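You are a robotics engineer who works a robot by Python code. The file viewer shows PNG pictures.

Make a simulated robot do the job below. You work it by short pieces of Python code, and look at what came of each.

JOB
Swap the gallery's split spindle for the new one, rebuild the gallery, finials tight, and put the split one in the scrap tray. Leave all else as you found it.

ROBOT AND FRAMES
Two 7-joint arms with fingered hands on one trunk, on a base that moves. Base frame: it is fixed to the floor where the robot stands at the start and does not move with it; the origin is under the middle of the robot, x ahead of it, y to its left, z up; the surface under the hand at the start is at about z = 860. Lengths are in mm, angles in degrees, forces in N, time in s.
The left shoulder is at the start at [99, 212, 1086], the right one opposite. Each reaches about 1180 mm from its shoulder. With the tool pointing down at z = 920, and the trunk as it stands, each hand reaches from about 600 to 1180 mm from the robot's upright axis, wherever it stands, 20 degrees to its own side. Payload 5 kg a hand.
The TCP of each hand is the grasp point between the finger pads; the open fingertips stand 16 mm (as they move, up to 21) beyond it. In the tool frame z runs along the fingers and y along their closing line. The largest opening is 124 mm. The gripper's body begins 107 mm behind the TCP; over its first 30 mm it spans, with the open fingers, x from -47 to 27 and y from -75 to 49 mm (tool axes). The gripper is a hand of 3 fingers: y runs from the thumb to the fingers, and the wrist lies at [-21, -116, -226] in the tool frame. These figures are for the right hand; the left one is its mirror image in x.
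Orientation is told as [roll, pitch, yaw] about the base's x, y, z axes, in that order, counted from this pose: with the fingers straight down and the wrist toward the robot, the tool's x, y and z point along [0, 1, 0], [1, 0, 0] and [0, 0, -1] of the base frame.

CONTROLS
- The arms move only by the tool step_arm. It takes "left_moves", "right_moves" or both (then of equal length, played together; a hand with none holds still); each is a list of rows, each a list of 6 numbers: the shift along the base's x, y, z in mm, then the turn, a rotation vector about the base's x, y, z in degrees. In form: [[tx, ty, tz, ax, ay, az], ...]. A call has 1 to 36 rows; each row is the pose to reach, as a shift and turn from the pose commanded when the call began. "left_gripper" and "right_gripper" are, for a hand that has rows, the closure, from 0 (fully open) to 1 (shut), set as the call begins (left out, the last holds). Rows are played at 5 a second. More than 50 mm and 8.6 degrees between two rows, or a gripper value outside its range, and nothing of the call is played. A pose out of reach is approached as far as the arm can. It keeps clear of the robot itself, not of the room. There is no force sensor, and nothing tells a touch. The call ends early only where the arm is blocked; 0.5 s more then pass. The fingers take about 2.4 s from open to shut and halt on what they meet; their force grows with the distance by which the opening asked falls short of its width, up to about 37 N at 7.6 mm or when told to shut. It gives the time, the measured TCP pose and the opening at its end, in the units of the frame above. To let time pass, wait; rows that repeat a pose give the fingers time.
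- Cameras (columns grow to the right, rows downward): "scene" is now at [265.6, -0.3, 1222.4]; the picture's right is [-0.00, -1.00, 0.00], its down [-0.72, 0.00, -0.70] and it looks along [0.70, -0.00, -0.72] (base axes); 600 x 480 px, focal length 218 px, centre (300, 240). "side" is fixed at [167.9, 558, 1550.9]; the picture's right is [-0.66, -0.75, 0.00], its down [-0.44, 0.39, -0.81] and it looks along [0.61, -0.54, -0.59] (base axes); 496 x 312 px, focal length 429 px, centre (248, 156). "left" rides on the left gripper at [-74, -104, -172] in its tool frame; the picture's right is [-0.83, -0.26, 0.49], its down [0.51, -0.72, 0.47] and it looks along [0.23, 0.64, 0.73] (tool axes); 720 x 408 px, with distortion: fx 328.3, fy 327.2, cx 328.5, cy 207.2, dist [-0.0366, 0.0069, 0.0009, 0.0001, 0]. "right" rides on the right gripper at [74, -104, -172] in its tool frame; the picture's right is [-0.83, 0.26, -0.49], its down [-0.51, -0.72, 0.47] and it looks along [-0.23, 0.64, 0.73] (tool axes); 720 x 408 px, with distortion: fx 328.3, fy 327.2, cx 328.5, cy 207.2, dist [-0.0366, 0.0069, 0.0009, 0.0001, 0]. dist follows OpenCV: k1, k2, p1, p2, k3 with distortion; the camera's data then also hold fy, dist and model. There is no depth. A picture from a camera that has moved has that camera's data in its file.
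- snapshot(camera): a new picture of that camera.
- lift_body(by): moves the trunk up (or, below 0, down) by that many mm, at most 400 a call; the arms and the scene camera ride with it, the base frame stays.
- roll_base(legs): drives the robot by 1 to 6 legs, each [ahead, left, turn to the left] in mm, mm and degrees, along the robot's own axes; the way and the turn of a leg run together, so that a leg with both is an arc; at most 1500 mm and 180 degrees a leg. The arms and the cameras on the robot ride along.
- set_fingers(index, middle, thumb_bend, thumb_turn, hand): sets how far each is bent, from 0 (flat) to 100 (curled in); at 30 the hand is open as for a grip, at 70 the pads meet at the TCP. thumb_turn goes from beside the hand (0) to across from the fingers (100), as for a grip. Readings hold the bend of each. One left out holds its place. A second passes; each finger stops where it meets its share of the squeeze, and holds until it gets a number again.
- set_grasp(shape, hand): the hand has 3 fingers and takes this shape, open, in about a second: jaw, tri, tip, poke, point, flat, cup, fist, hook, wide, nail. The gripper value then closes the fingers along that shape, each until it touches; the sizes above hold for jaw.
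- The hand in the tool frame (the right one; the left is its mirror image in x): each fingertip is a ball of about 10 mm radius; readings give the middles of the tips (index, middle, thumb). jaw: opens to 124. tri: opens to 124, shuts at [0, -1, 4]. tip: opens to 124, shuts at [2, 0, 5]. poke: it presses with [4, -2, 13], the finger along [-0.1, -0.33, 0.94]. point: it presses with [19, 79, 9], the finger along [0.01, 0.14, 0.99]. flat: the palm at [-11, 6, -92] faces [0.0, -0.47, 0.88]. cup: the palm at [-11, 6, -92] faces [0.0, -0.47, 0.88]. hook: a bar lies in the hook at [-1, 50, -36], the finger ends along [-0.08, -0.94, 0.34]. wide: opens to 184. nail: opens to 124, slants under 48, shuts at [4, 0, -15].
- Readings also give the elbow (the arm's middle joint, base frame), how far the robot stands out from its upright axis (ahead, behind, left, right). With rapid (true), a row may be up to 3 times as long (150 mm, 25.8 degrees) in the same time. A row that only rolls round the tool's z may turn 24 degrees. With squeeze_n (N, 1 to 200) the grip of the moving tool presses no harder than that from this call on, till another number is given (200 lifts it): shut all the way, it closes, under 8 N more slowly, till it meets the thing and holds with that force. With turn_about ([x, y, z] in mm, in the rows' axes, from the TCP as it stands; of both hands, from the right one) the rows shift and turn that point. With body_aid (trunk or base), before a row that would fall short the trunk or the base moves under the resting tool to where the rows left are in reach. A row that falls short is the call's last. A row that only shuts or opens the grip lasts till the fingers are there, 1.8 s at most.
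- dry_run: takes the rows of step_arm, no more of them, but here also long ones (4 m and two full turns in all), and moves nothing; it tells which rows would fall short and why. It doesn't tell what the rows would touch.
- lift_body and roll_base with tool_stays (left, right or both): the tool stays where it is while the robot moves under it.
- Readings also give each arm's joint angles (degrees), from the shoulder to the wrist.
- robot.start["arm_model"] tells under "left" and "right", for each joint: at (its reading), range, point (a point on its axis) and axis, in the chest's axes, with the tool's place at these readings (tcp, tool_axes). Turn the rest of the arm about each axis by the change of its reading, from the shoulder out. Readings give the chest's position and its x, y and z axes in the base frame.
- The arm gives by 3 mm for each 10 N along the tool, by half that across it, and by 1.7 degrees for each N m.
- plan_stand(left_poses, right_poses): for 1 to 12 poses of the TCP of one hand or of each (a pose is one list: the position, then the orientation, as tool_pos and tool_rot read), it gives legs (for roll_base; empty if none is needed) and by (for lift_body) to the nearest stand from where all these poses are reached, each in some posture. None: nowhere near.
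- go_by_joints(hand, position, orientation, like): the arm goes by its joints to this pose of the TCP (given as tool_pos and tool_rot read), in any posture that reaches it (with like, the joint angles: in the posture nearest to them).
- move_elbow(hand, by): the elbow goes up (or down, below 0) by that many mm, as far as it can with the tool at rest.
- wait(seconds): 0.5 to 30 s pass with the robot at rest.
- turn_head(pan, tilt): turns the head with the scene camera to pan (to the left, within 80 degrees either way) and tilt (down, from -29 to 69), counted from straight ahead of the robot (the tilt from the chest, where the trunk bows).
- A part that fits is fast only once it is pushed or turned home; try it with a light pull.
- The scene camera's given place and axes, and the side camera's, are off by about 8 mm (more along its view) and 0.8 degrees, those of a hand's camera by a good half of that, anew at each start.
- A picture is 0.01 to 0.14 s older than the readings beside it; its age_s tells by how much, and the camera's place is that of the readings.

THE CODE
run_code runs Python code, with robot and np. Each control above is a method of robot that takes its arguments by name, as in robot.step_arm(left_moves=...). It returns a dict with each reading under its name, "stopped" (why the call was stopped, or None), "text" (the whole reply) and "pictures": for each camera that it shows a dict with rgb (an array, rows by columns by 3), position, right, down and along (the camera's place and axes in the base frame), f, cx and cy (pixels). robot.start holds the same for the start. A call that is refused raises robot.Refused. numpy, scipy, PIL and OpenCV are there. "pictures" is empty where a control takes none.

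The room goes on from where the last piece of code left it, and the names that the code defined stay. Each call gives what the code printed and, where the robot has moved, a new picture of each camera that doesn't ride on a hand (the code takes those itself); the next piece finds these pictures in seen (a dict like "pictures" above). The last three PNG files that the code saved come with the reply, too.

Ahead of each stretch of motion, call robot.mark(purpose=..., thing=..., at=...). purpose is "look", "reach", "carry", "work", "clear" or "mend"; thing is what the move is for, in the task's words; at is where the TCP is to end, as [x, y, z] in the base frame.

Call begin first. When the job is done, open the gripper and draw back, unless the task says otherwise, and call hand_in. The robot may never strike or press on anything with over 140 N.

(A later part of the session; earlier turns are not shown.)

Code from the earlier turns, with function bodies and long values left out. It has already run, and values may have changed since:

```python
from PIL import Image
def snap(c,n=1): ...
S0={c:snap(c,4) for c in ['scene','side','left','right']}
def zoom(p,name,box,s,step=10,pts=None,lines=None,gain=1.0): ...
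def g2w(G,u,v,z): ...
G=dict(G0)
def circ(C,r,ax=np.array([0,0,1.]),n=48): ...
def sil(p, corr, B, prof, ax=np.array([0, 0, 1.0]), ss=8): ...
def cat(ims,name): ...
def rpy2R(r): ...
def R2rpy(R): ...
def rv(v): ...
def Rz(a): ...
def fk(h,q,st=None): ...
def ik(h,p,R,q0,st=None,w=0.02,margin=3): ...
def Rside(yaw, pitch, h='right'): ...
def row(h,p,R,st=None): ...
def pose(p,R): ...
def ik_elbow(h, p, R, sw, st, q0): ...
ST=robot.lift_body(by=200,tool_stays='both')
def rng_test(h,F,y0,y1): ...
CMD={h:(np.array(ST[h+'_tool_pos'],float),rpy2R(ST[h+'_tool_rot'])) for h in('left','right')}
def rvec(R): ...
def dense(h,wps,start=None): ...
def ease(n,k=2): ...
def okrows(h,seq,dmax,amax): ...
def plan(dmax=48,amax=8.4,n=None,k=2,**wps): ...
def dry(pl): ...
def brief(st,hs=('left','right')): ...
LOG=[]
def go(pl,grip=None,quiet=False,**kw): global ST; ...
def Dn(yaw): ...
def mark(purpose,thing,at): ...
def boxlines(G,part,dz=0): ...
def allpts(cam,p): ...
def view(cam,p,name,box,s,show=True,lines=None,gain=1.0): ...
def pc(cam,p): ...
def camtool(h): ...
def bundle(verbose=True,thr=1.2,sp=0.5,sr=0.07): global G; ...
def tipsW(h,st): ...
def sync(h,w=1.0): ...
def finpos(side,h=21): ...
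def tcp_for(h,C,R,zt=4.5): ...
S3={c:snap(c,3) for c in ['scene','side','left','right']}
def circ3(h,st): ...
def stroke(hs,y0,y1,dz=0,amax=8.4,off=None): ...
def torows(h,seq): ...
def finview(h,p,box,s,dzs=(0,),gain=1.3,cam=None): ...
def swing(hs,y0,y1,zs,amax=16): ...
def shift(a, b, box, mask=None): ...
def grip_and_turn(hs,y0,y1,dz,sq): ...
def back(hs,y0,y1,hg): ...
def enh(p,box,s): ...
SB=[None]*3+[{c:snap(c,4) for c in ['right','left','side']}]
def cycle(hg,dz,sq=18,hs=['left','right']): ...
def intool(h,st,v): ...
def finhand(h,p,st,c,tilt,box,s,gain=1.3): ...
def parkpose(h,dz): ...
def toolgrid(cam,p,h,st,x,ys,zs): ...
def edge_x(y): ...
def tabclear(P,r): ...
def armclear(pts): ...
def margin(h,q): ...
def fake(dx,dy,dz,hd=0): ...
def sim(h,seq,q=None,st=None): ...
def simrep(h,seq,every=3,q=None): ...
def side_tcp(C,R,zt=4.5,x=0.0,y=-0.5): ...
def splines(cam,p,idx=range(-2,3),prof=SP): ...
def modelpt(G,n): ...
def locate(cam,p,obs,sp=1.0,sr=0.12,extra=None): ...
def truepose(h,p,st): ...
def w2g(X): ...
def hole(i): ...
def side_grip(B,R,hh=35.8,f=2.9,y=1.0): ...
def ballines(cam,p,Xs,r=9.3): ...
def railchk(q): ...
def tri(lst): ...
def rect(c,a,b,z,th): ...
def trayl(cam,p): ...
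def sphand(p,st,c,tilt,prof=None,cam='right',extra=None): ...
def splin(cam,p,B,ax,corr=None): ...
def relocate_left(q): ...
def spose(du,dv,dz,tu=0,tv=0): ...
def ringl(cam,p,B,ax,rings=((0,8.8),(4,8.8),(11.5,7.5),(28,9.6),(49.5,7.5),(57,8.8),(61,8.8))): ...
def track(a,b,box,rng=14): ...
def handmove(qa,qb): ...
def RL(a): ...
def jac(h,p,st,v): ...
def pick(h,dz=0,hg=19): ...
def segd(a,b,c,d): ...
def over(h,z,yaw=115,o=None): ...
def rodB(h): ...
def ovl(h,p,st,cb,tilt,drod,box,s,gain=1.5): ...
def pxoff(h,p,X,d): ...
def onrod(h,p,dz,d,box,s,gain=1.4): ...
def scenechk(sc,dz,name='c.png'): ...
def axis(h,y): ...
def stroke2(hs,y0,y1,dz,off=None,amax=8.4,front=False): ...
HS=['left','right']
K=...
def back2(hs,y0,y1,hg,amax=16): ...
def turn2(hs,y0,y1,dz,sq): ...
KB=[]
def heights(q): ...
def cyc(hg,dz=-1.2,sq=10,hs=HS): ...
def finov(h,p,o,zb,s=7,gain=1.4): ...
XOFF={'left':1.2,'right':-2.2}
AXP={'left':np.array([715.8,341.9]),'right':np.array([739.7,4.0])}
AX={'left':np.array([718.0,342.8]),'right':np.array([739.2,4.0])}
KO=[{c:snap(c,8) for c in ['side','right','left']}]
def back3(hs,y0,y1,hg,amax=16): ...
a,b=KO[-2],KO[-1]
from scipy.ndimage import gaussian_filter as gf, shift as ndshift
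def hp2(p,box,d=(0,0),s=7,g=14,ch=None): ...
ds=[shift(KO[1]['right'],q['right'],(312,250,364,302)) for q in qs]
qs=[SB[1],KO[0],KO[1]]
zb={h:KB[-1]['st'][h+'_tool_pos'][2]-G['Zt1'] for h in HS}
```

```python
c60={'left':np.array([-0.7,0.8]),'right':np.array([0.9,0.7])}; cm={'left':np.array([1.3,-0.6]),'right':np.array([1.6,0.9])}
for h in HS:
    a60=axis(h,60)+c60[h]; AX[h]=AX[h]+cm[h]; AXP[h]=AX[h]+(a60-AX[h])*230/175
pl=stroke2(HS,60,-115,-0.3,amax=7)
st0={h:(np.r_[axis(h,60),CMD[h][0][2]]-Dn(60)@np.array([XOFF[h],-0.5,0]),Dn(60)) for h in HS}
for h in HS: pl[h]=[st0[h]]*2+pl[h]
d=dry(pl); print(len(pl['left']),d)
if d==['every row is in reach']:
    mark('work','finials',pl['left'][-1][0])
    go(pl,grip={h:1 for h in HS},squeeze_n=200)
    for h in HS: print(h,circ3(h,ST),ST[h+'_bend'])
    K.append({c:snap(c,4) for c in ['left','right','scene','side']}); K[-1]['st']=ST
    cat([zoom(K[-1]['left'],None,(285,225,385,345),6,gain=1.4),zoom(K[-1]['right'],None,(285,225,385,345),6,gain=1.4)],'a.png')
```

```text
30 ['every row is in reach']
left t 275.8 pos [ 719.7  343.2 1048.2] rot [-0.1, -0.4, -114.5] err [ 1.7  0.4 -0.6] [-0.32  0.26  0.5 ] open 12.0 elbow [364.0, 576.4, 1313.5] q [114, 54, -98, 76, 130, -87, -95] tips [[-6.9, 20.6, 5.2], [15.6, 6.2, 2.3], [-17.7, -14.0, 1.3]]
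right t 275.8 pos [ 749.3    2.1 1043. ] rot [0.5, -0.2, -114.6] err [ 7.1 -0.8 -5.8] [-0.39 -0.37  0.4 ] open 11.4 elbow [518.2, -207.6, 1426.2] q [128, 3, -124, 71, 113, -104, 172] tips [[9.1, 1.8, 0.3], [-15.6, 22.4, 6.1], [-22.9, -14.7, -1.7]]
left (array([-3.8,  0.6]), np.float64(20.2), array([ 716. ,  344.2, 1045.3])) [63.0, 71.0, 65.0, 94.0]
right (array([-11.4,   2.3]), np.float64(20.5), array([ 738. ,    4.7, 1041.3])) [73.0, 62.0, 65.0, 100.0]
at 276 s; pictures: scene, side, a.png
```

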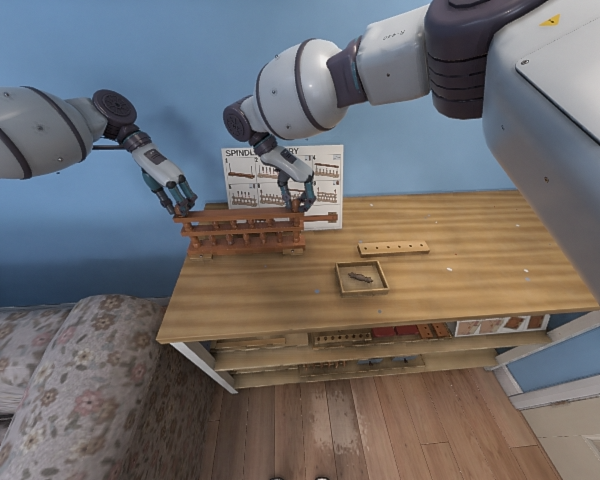

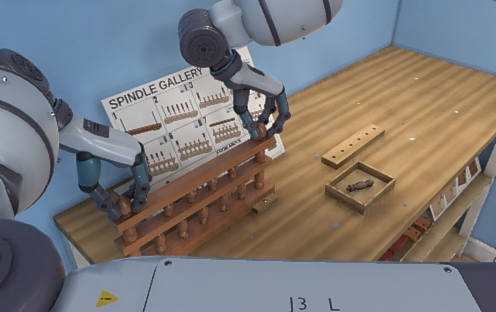

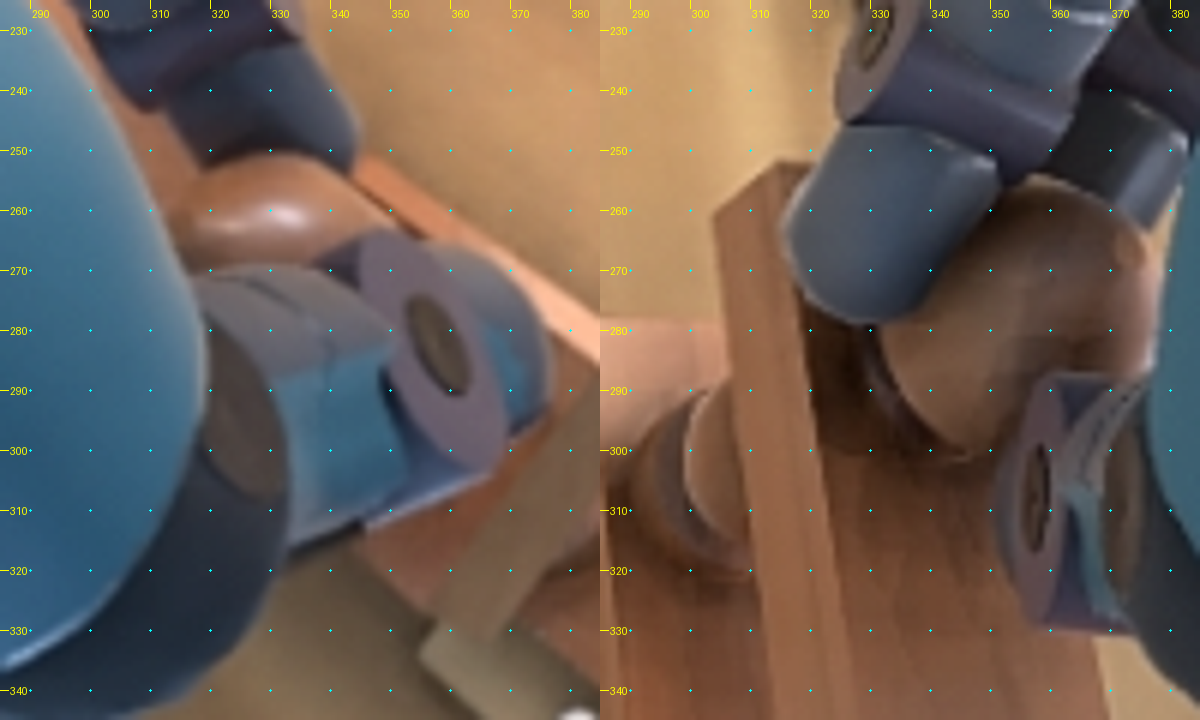

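```python
mark('clear','finials',CMD['left'][0])
go({h:[CMD[h]] for h in HS},grip={h:0.55 for h in HS})
KO.append({c:snap(c,12 if c=='side' else 4) for c in ['side','right','left']}); KO[-1]['st']=ST
a,b=KO[-2],KO[-1]
for nm,bx in (('L',(118,193,133,218)),('Ltop',(116,194,131,208)),('R',(254,120,267,140)),('Rtop',(253,120,268,133)),('railL',(150,185,200,215)),('railR',(235,140,278,165)),('poster',(105,85,190,120))):
    print(nm,shift(a['side'],b['side'],bx),'vs start',shift(S3['side'],b['side'],bx),shift(S0['side'],b['side'],bx))
cat([zoom(q['side'],None,(110,190,138,224),12,gain=1.3) for q in (SB[0],KO[0],a,b)],'a.png')
cat([zoom(q['right'],None,(285,240,370,310),5,gain=1.6) for q in (S3,a,b)],'b.png')
cat([zoom(q['left'],None,(295,240,400,340),6,gain=1.4) for q in (a,b)],'c.png')
```

```text
left t 277.9 pos [ 715.6  342.9 1047.7] rot [0.0, 0.1, -115.0] err [-2.4  0.1 -1.1] [ 0.09 -0.04  0.  ] open 56.0 elbow [366.8, 574.4, 1314.7] q [114, 53, -98, 76, 130, -87, -95] tips [[-7.6, 38.2, 4.6], [15.2, 37.3, 5.8], [-0.1, -39.5, 3.1]]
right t 277.9 pos [ 740.     4.2 1048.7] rot [0.0, 0.0, -114.9] err [-2.2  1.3 -0.1] [0.  0.  0.1] open 56.3 elbow [515.7, -212.3, 1429.1] q [128, 4, -123, 71, 114, -104, 172] tips [[9.2, 37.4, 4.7], [-15.4, 37.4, 5.5], [-0.5, -39.7, 2.5]]
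L [0.   0.04] vs start [-0.02  0.21] [0.42 0.5 ]
Ltop [0.02 0.06] vs start [0.21 0.44] [0.46 0.49]
R [0.02 0.07] vs start [0.02 0.12] [0.05 0.06]
Rtop [-0.01  0.05] vs start [0.01 0.1 ] [0.04 0.01]
railL [ 0.29 -0.14] vs start [-0.22 -0.18] [ 0.28 -0.12]
railR [0.03 0.04] vs start [ 0.01 -0.  ] [-0.11 -0.07]
poster [0. 0.] vs start [-0. -0.] [ 0. -0.]
at 278 s; pictures: scene, side, a.png, b.png, c.png
```

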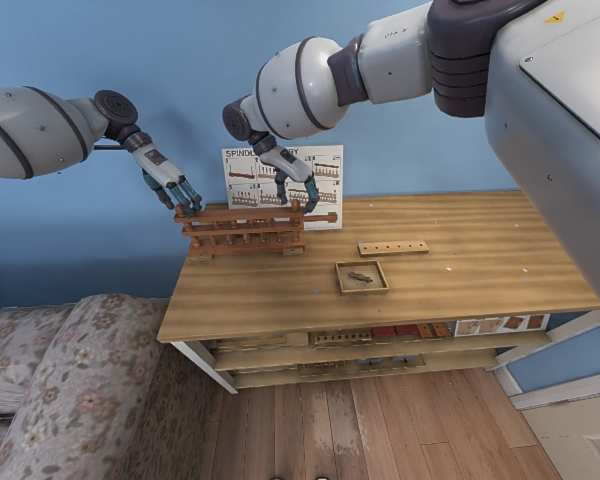

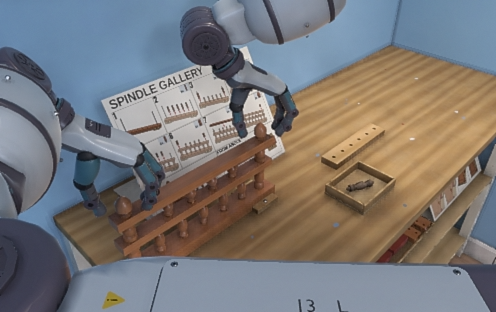

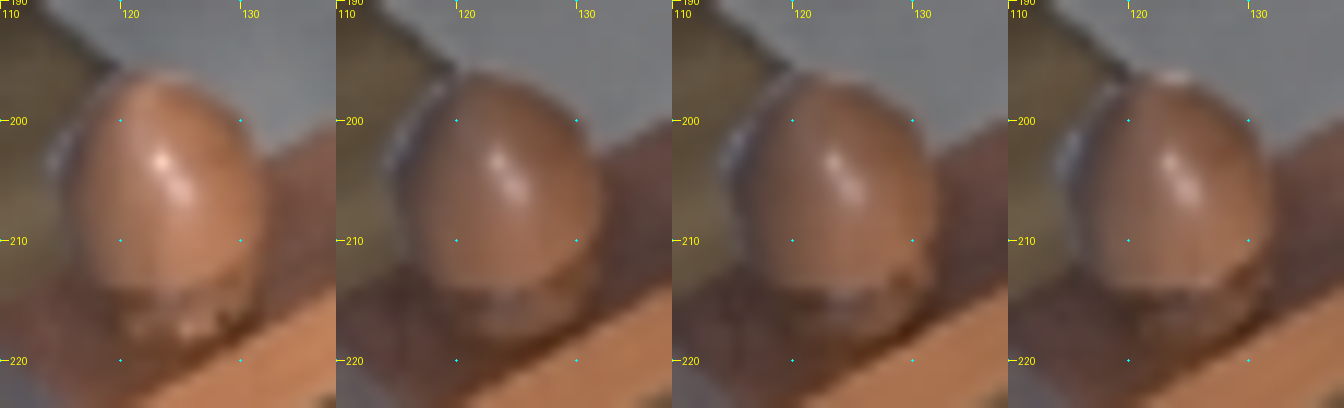

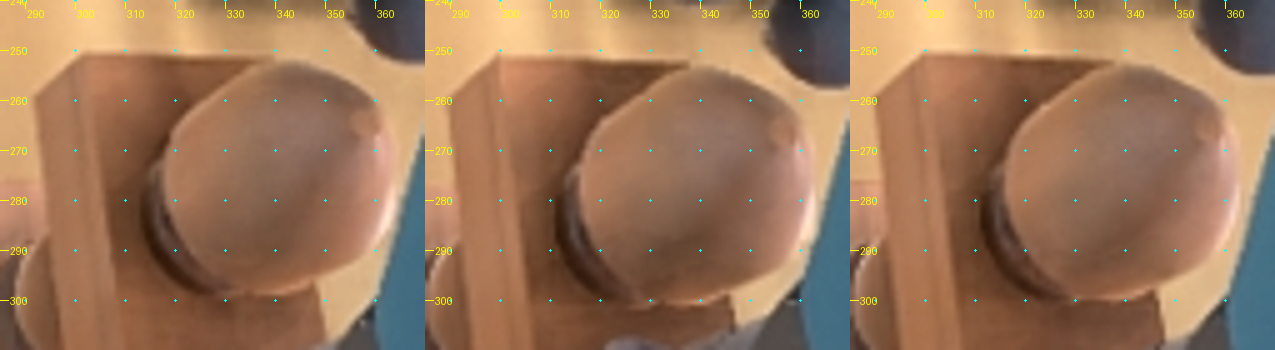

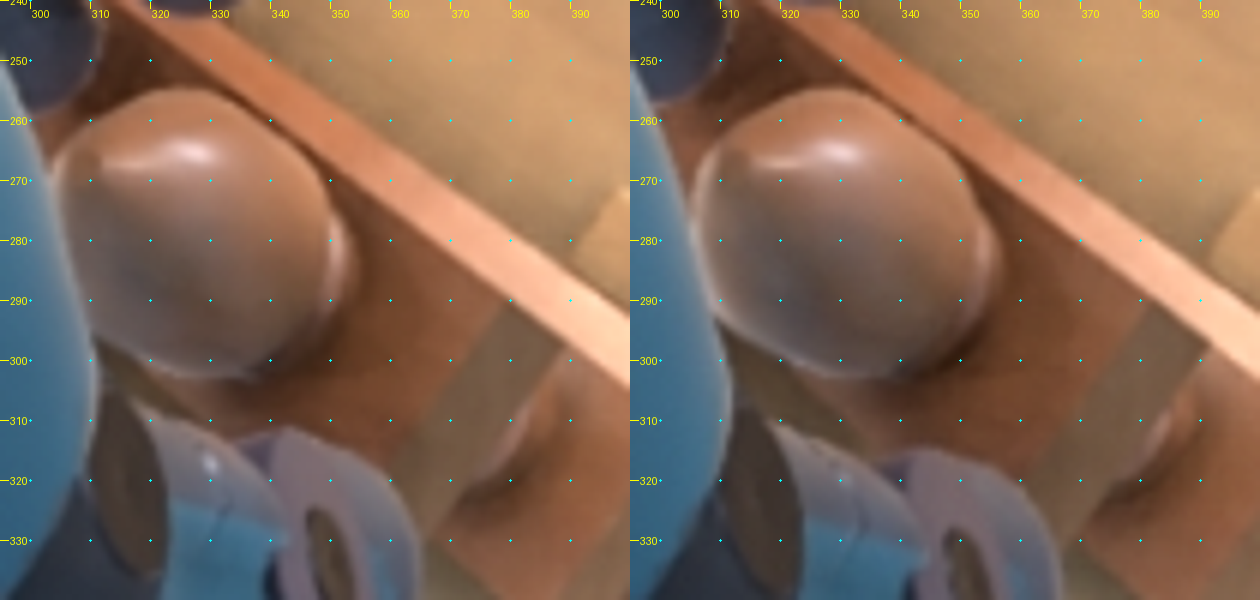

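```python
W={'left':[(CMD['left'][0]+[0,0,48],Dn(-113)),([680,365,1125],Dn(-85)),([610,395,1130],Dn(-45))],
   'right':[(CMD['right'][0]+[0,0,48],Dn(-113)),([705,-45,1125],Dn(-85)),([630,-130,1130],Dn(-45))]}
pl=plan(**W); d=dry(pl); print(len(pl['left']),d,[a[0].round().tolist() for a in pl['left'][:5]])
if d==['every row is in reach']:
    mark('clear','finials',pl['left'][-1][0])
    go(pl,grip={h:0 for h in HS})
    F={c:snap(c,6) for c in ['left','right','scene','side']}; F['st']=ST
    zoom(F['scene'],'a.png',(160,135,440,305),5,step=1000,gain=1.15)
    cat([zoom(S0['side'],None,(90,40,410,312),2,step=1000),zoom(F['side'],None,(90,40,410,312),2,step=1000)],'b.png')
    cat([Image.fromarray(F['left']['rgb']),Image.fromarray(F['right']['rgb'])],'c.png')
```

```text
12 ['every row is in reach'] [[718.0, 343.0, 1067.0], [718.0, 343.0, 1095.0], [714.0, 345.0, 1109.0], [703.0, 352.0, 1117.0], [690.0, 360.0, 1123.0]]
left t 280.8 pos [ 609.3  395.3 1130. ] rot [-0.1, 0.0, -45.1] err [-0.7  0.3  0. ] [-0.07  0.07 -0.1 ] open 118.5 elbow [143.1, 682.3, 1325.9] q [125, 83, -100, 113, 104, -58, -18] tips [[-9.4, 70.2, 3.7], [15.9, 71.6, 4.0], [-0.1, -71.9, 2.2]]
right t 280.8 pos [ 630.3 -127.9 1127.8] rot [0.0, -0.1, -44.9] err [ 0.3  2.1 -2.2] [-0.07 -0.07  0.1 ] open 119.2 elbow [405.6, -451.0, 1527.6] q [145, 33, -124, 123, 78, -87, 129] tips [[9.1, 70.8, 3.8], [-15.5, 70.8, 4.4], [0.3, -72.7, 1.3]]
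at 281 s; pictures: scene, side, a.png, b.png, c.png
```

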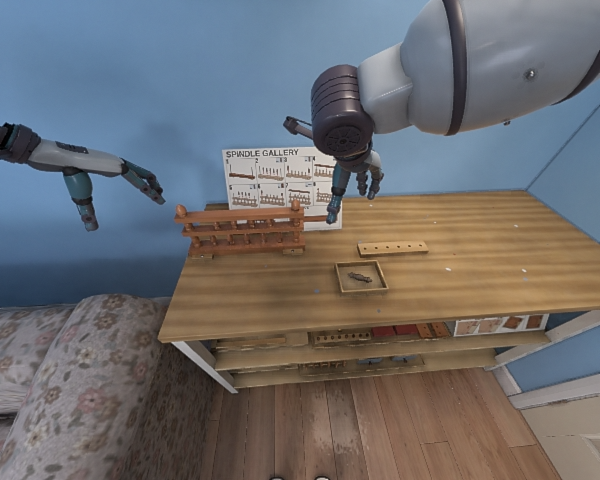

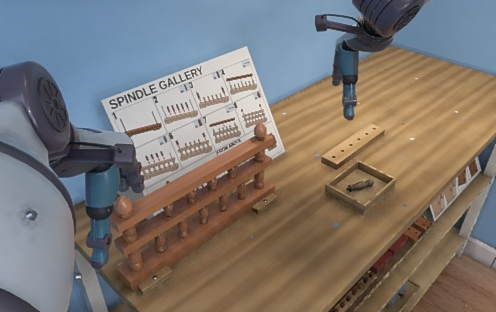

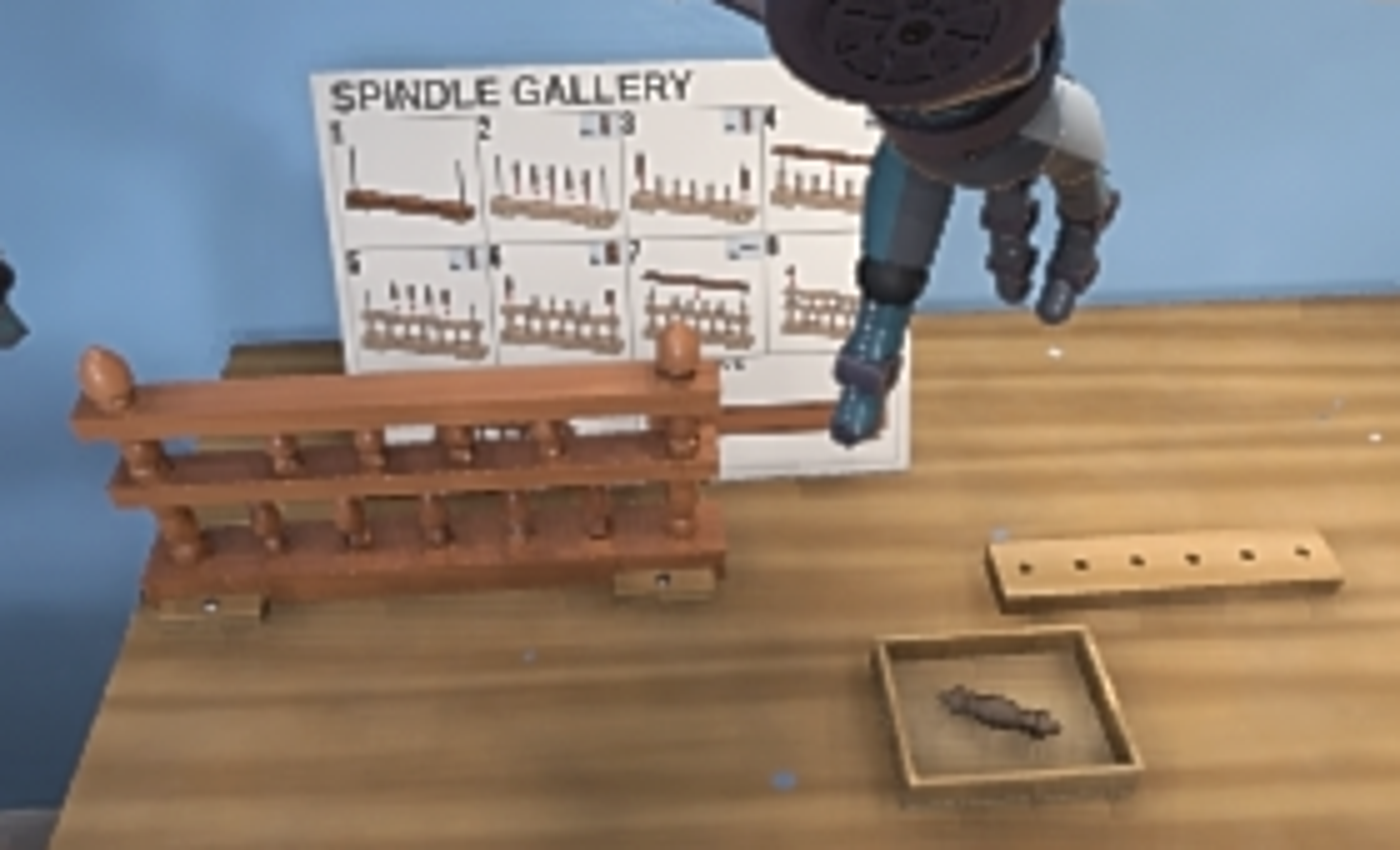

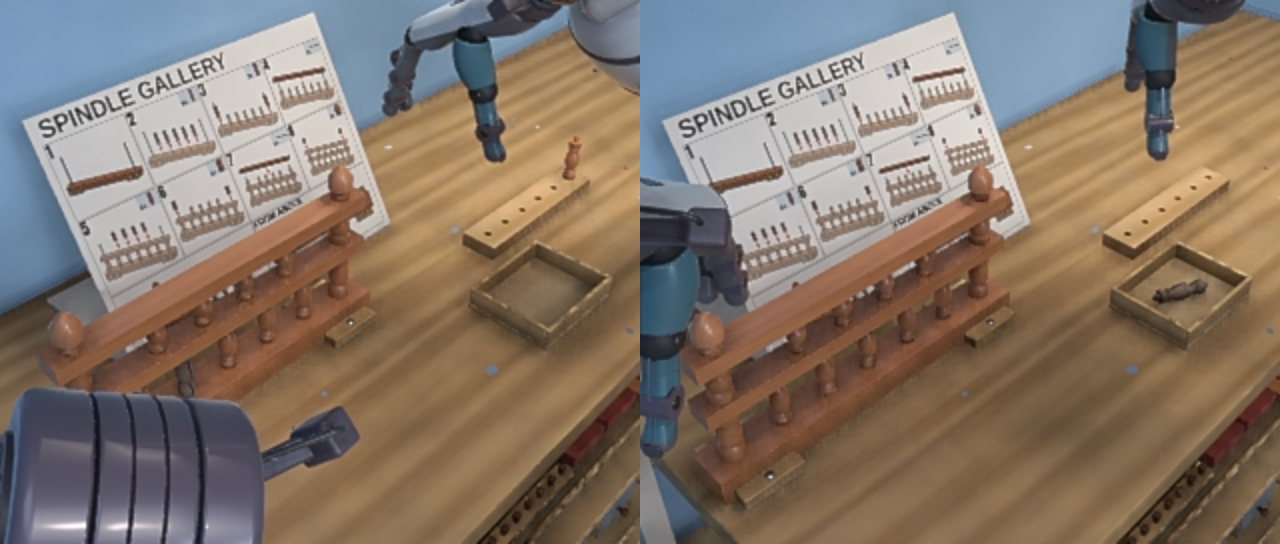

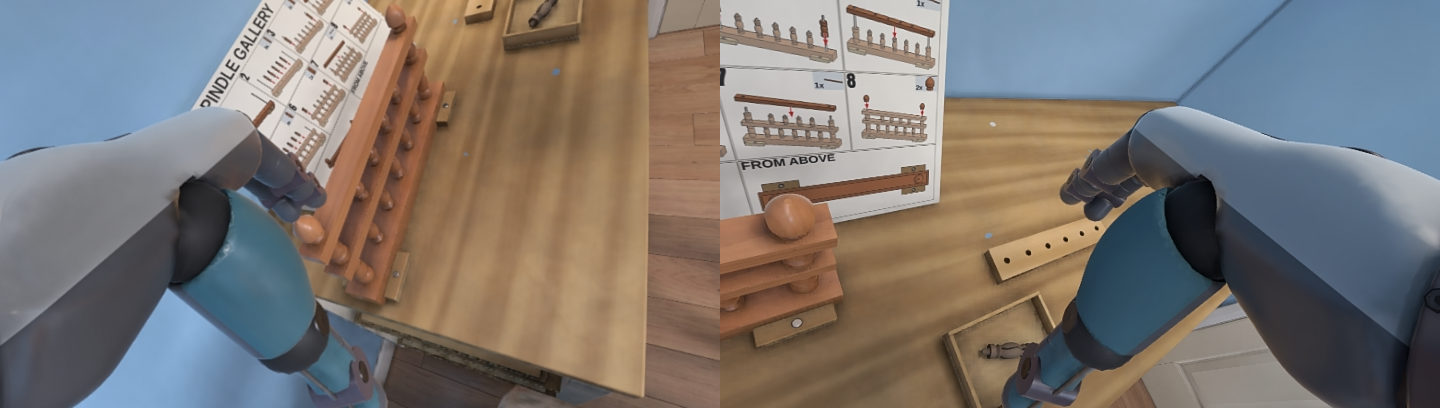

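Request:
hand_in()

```text
Handed in.
```

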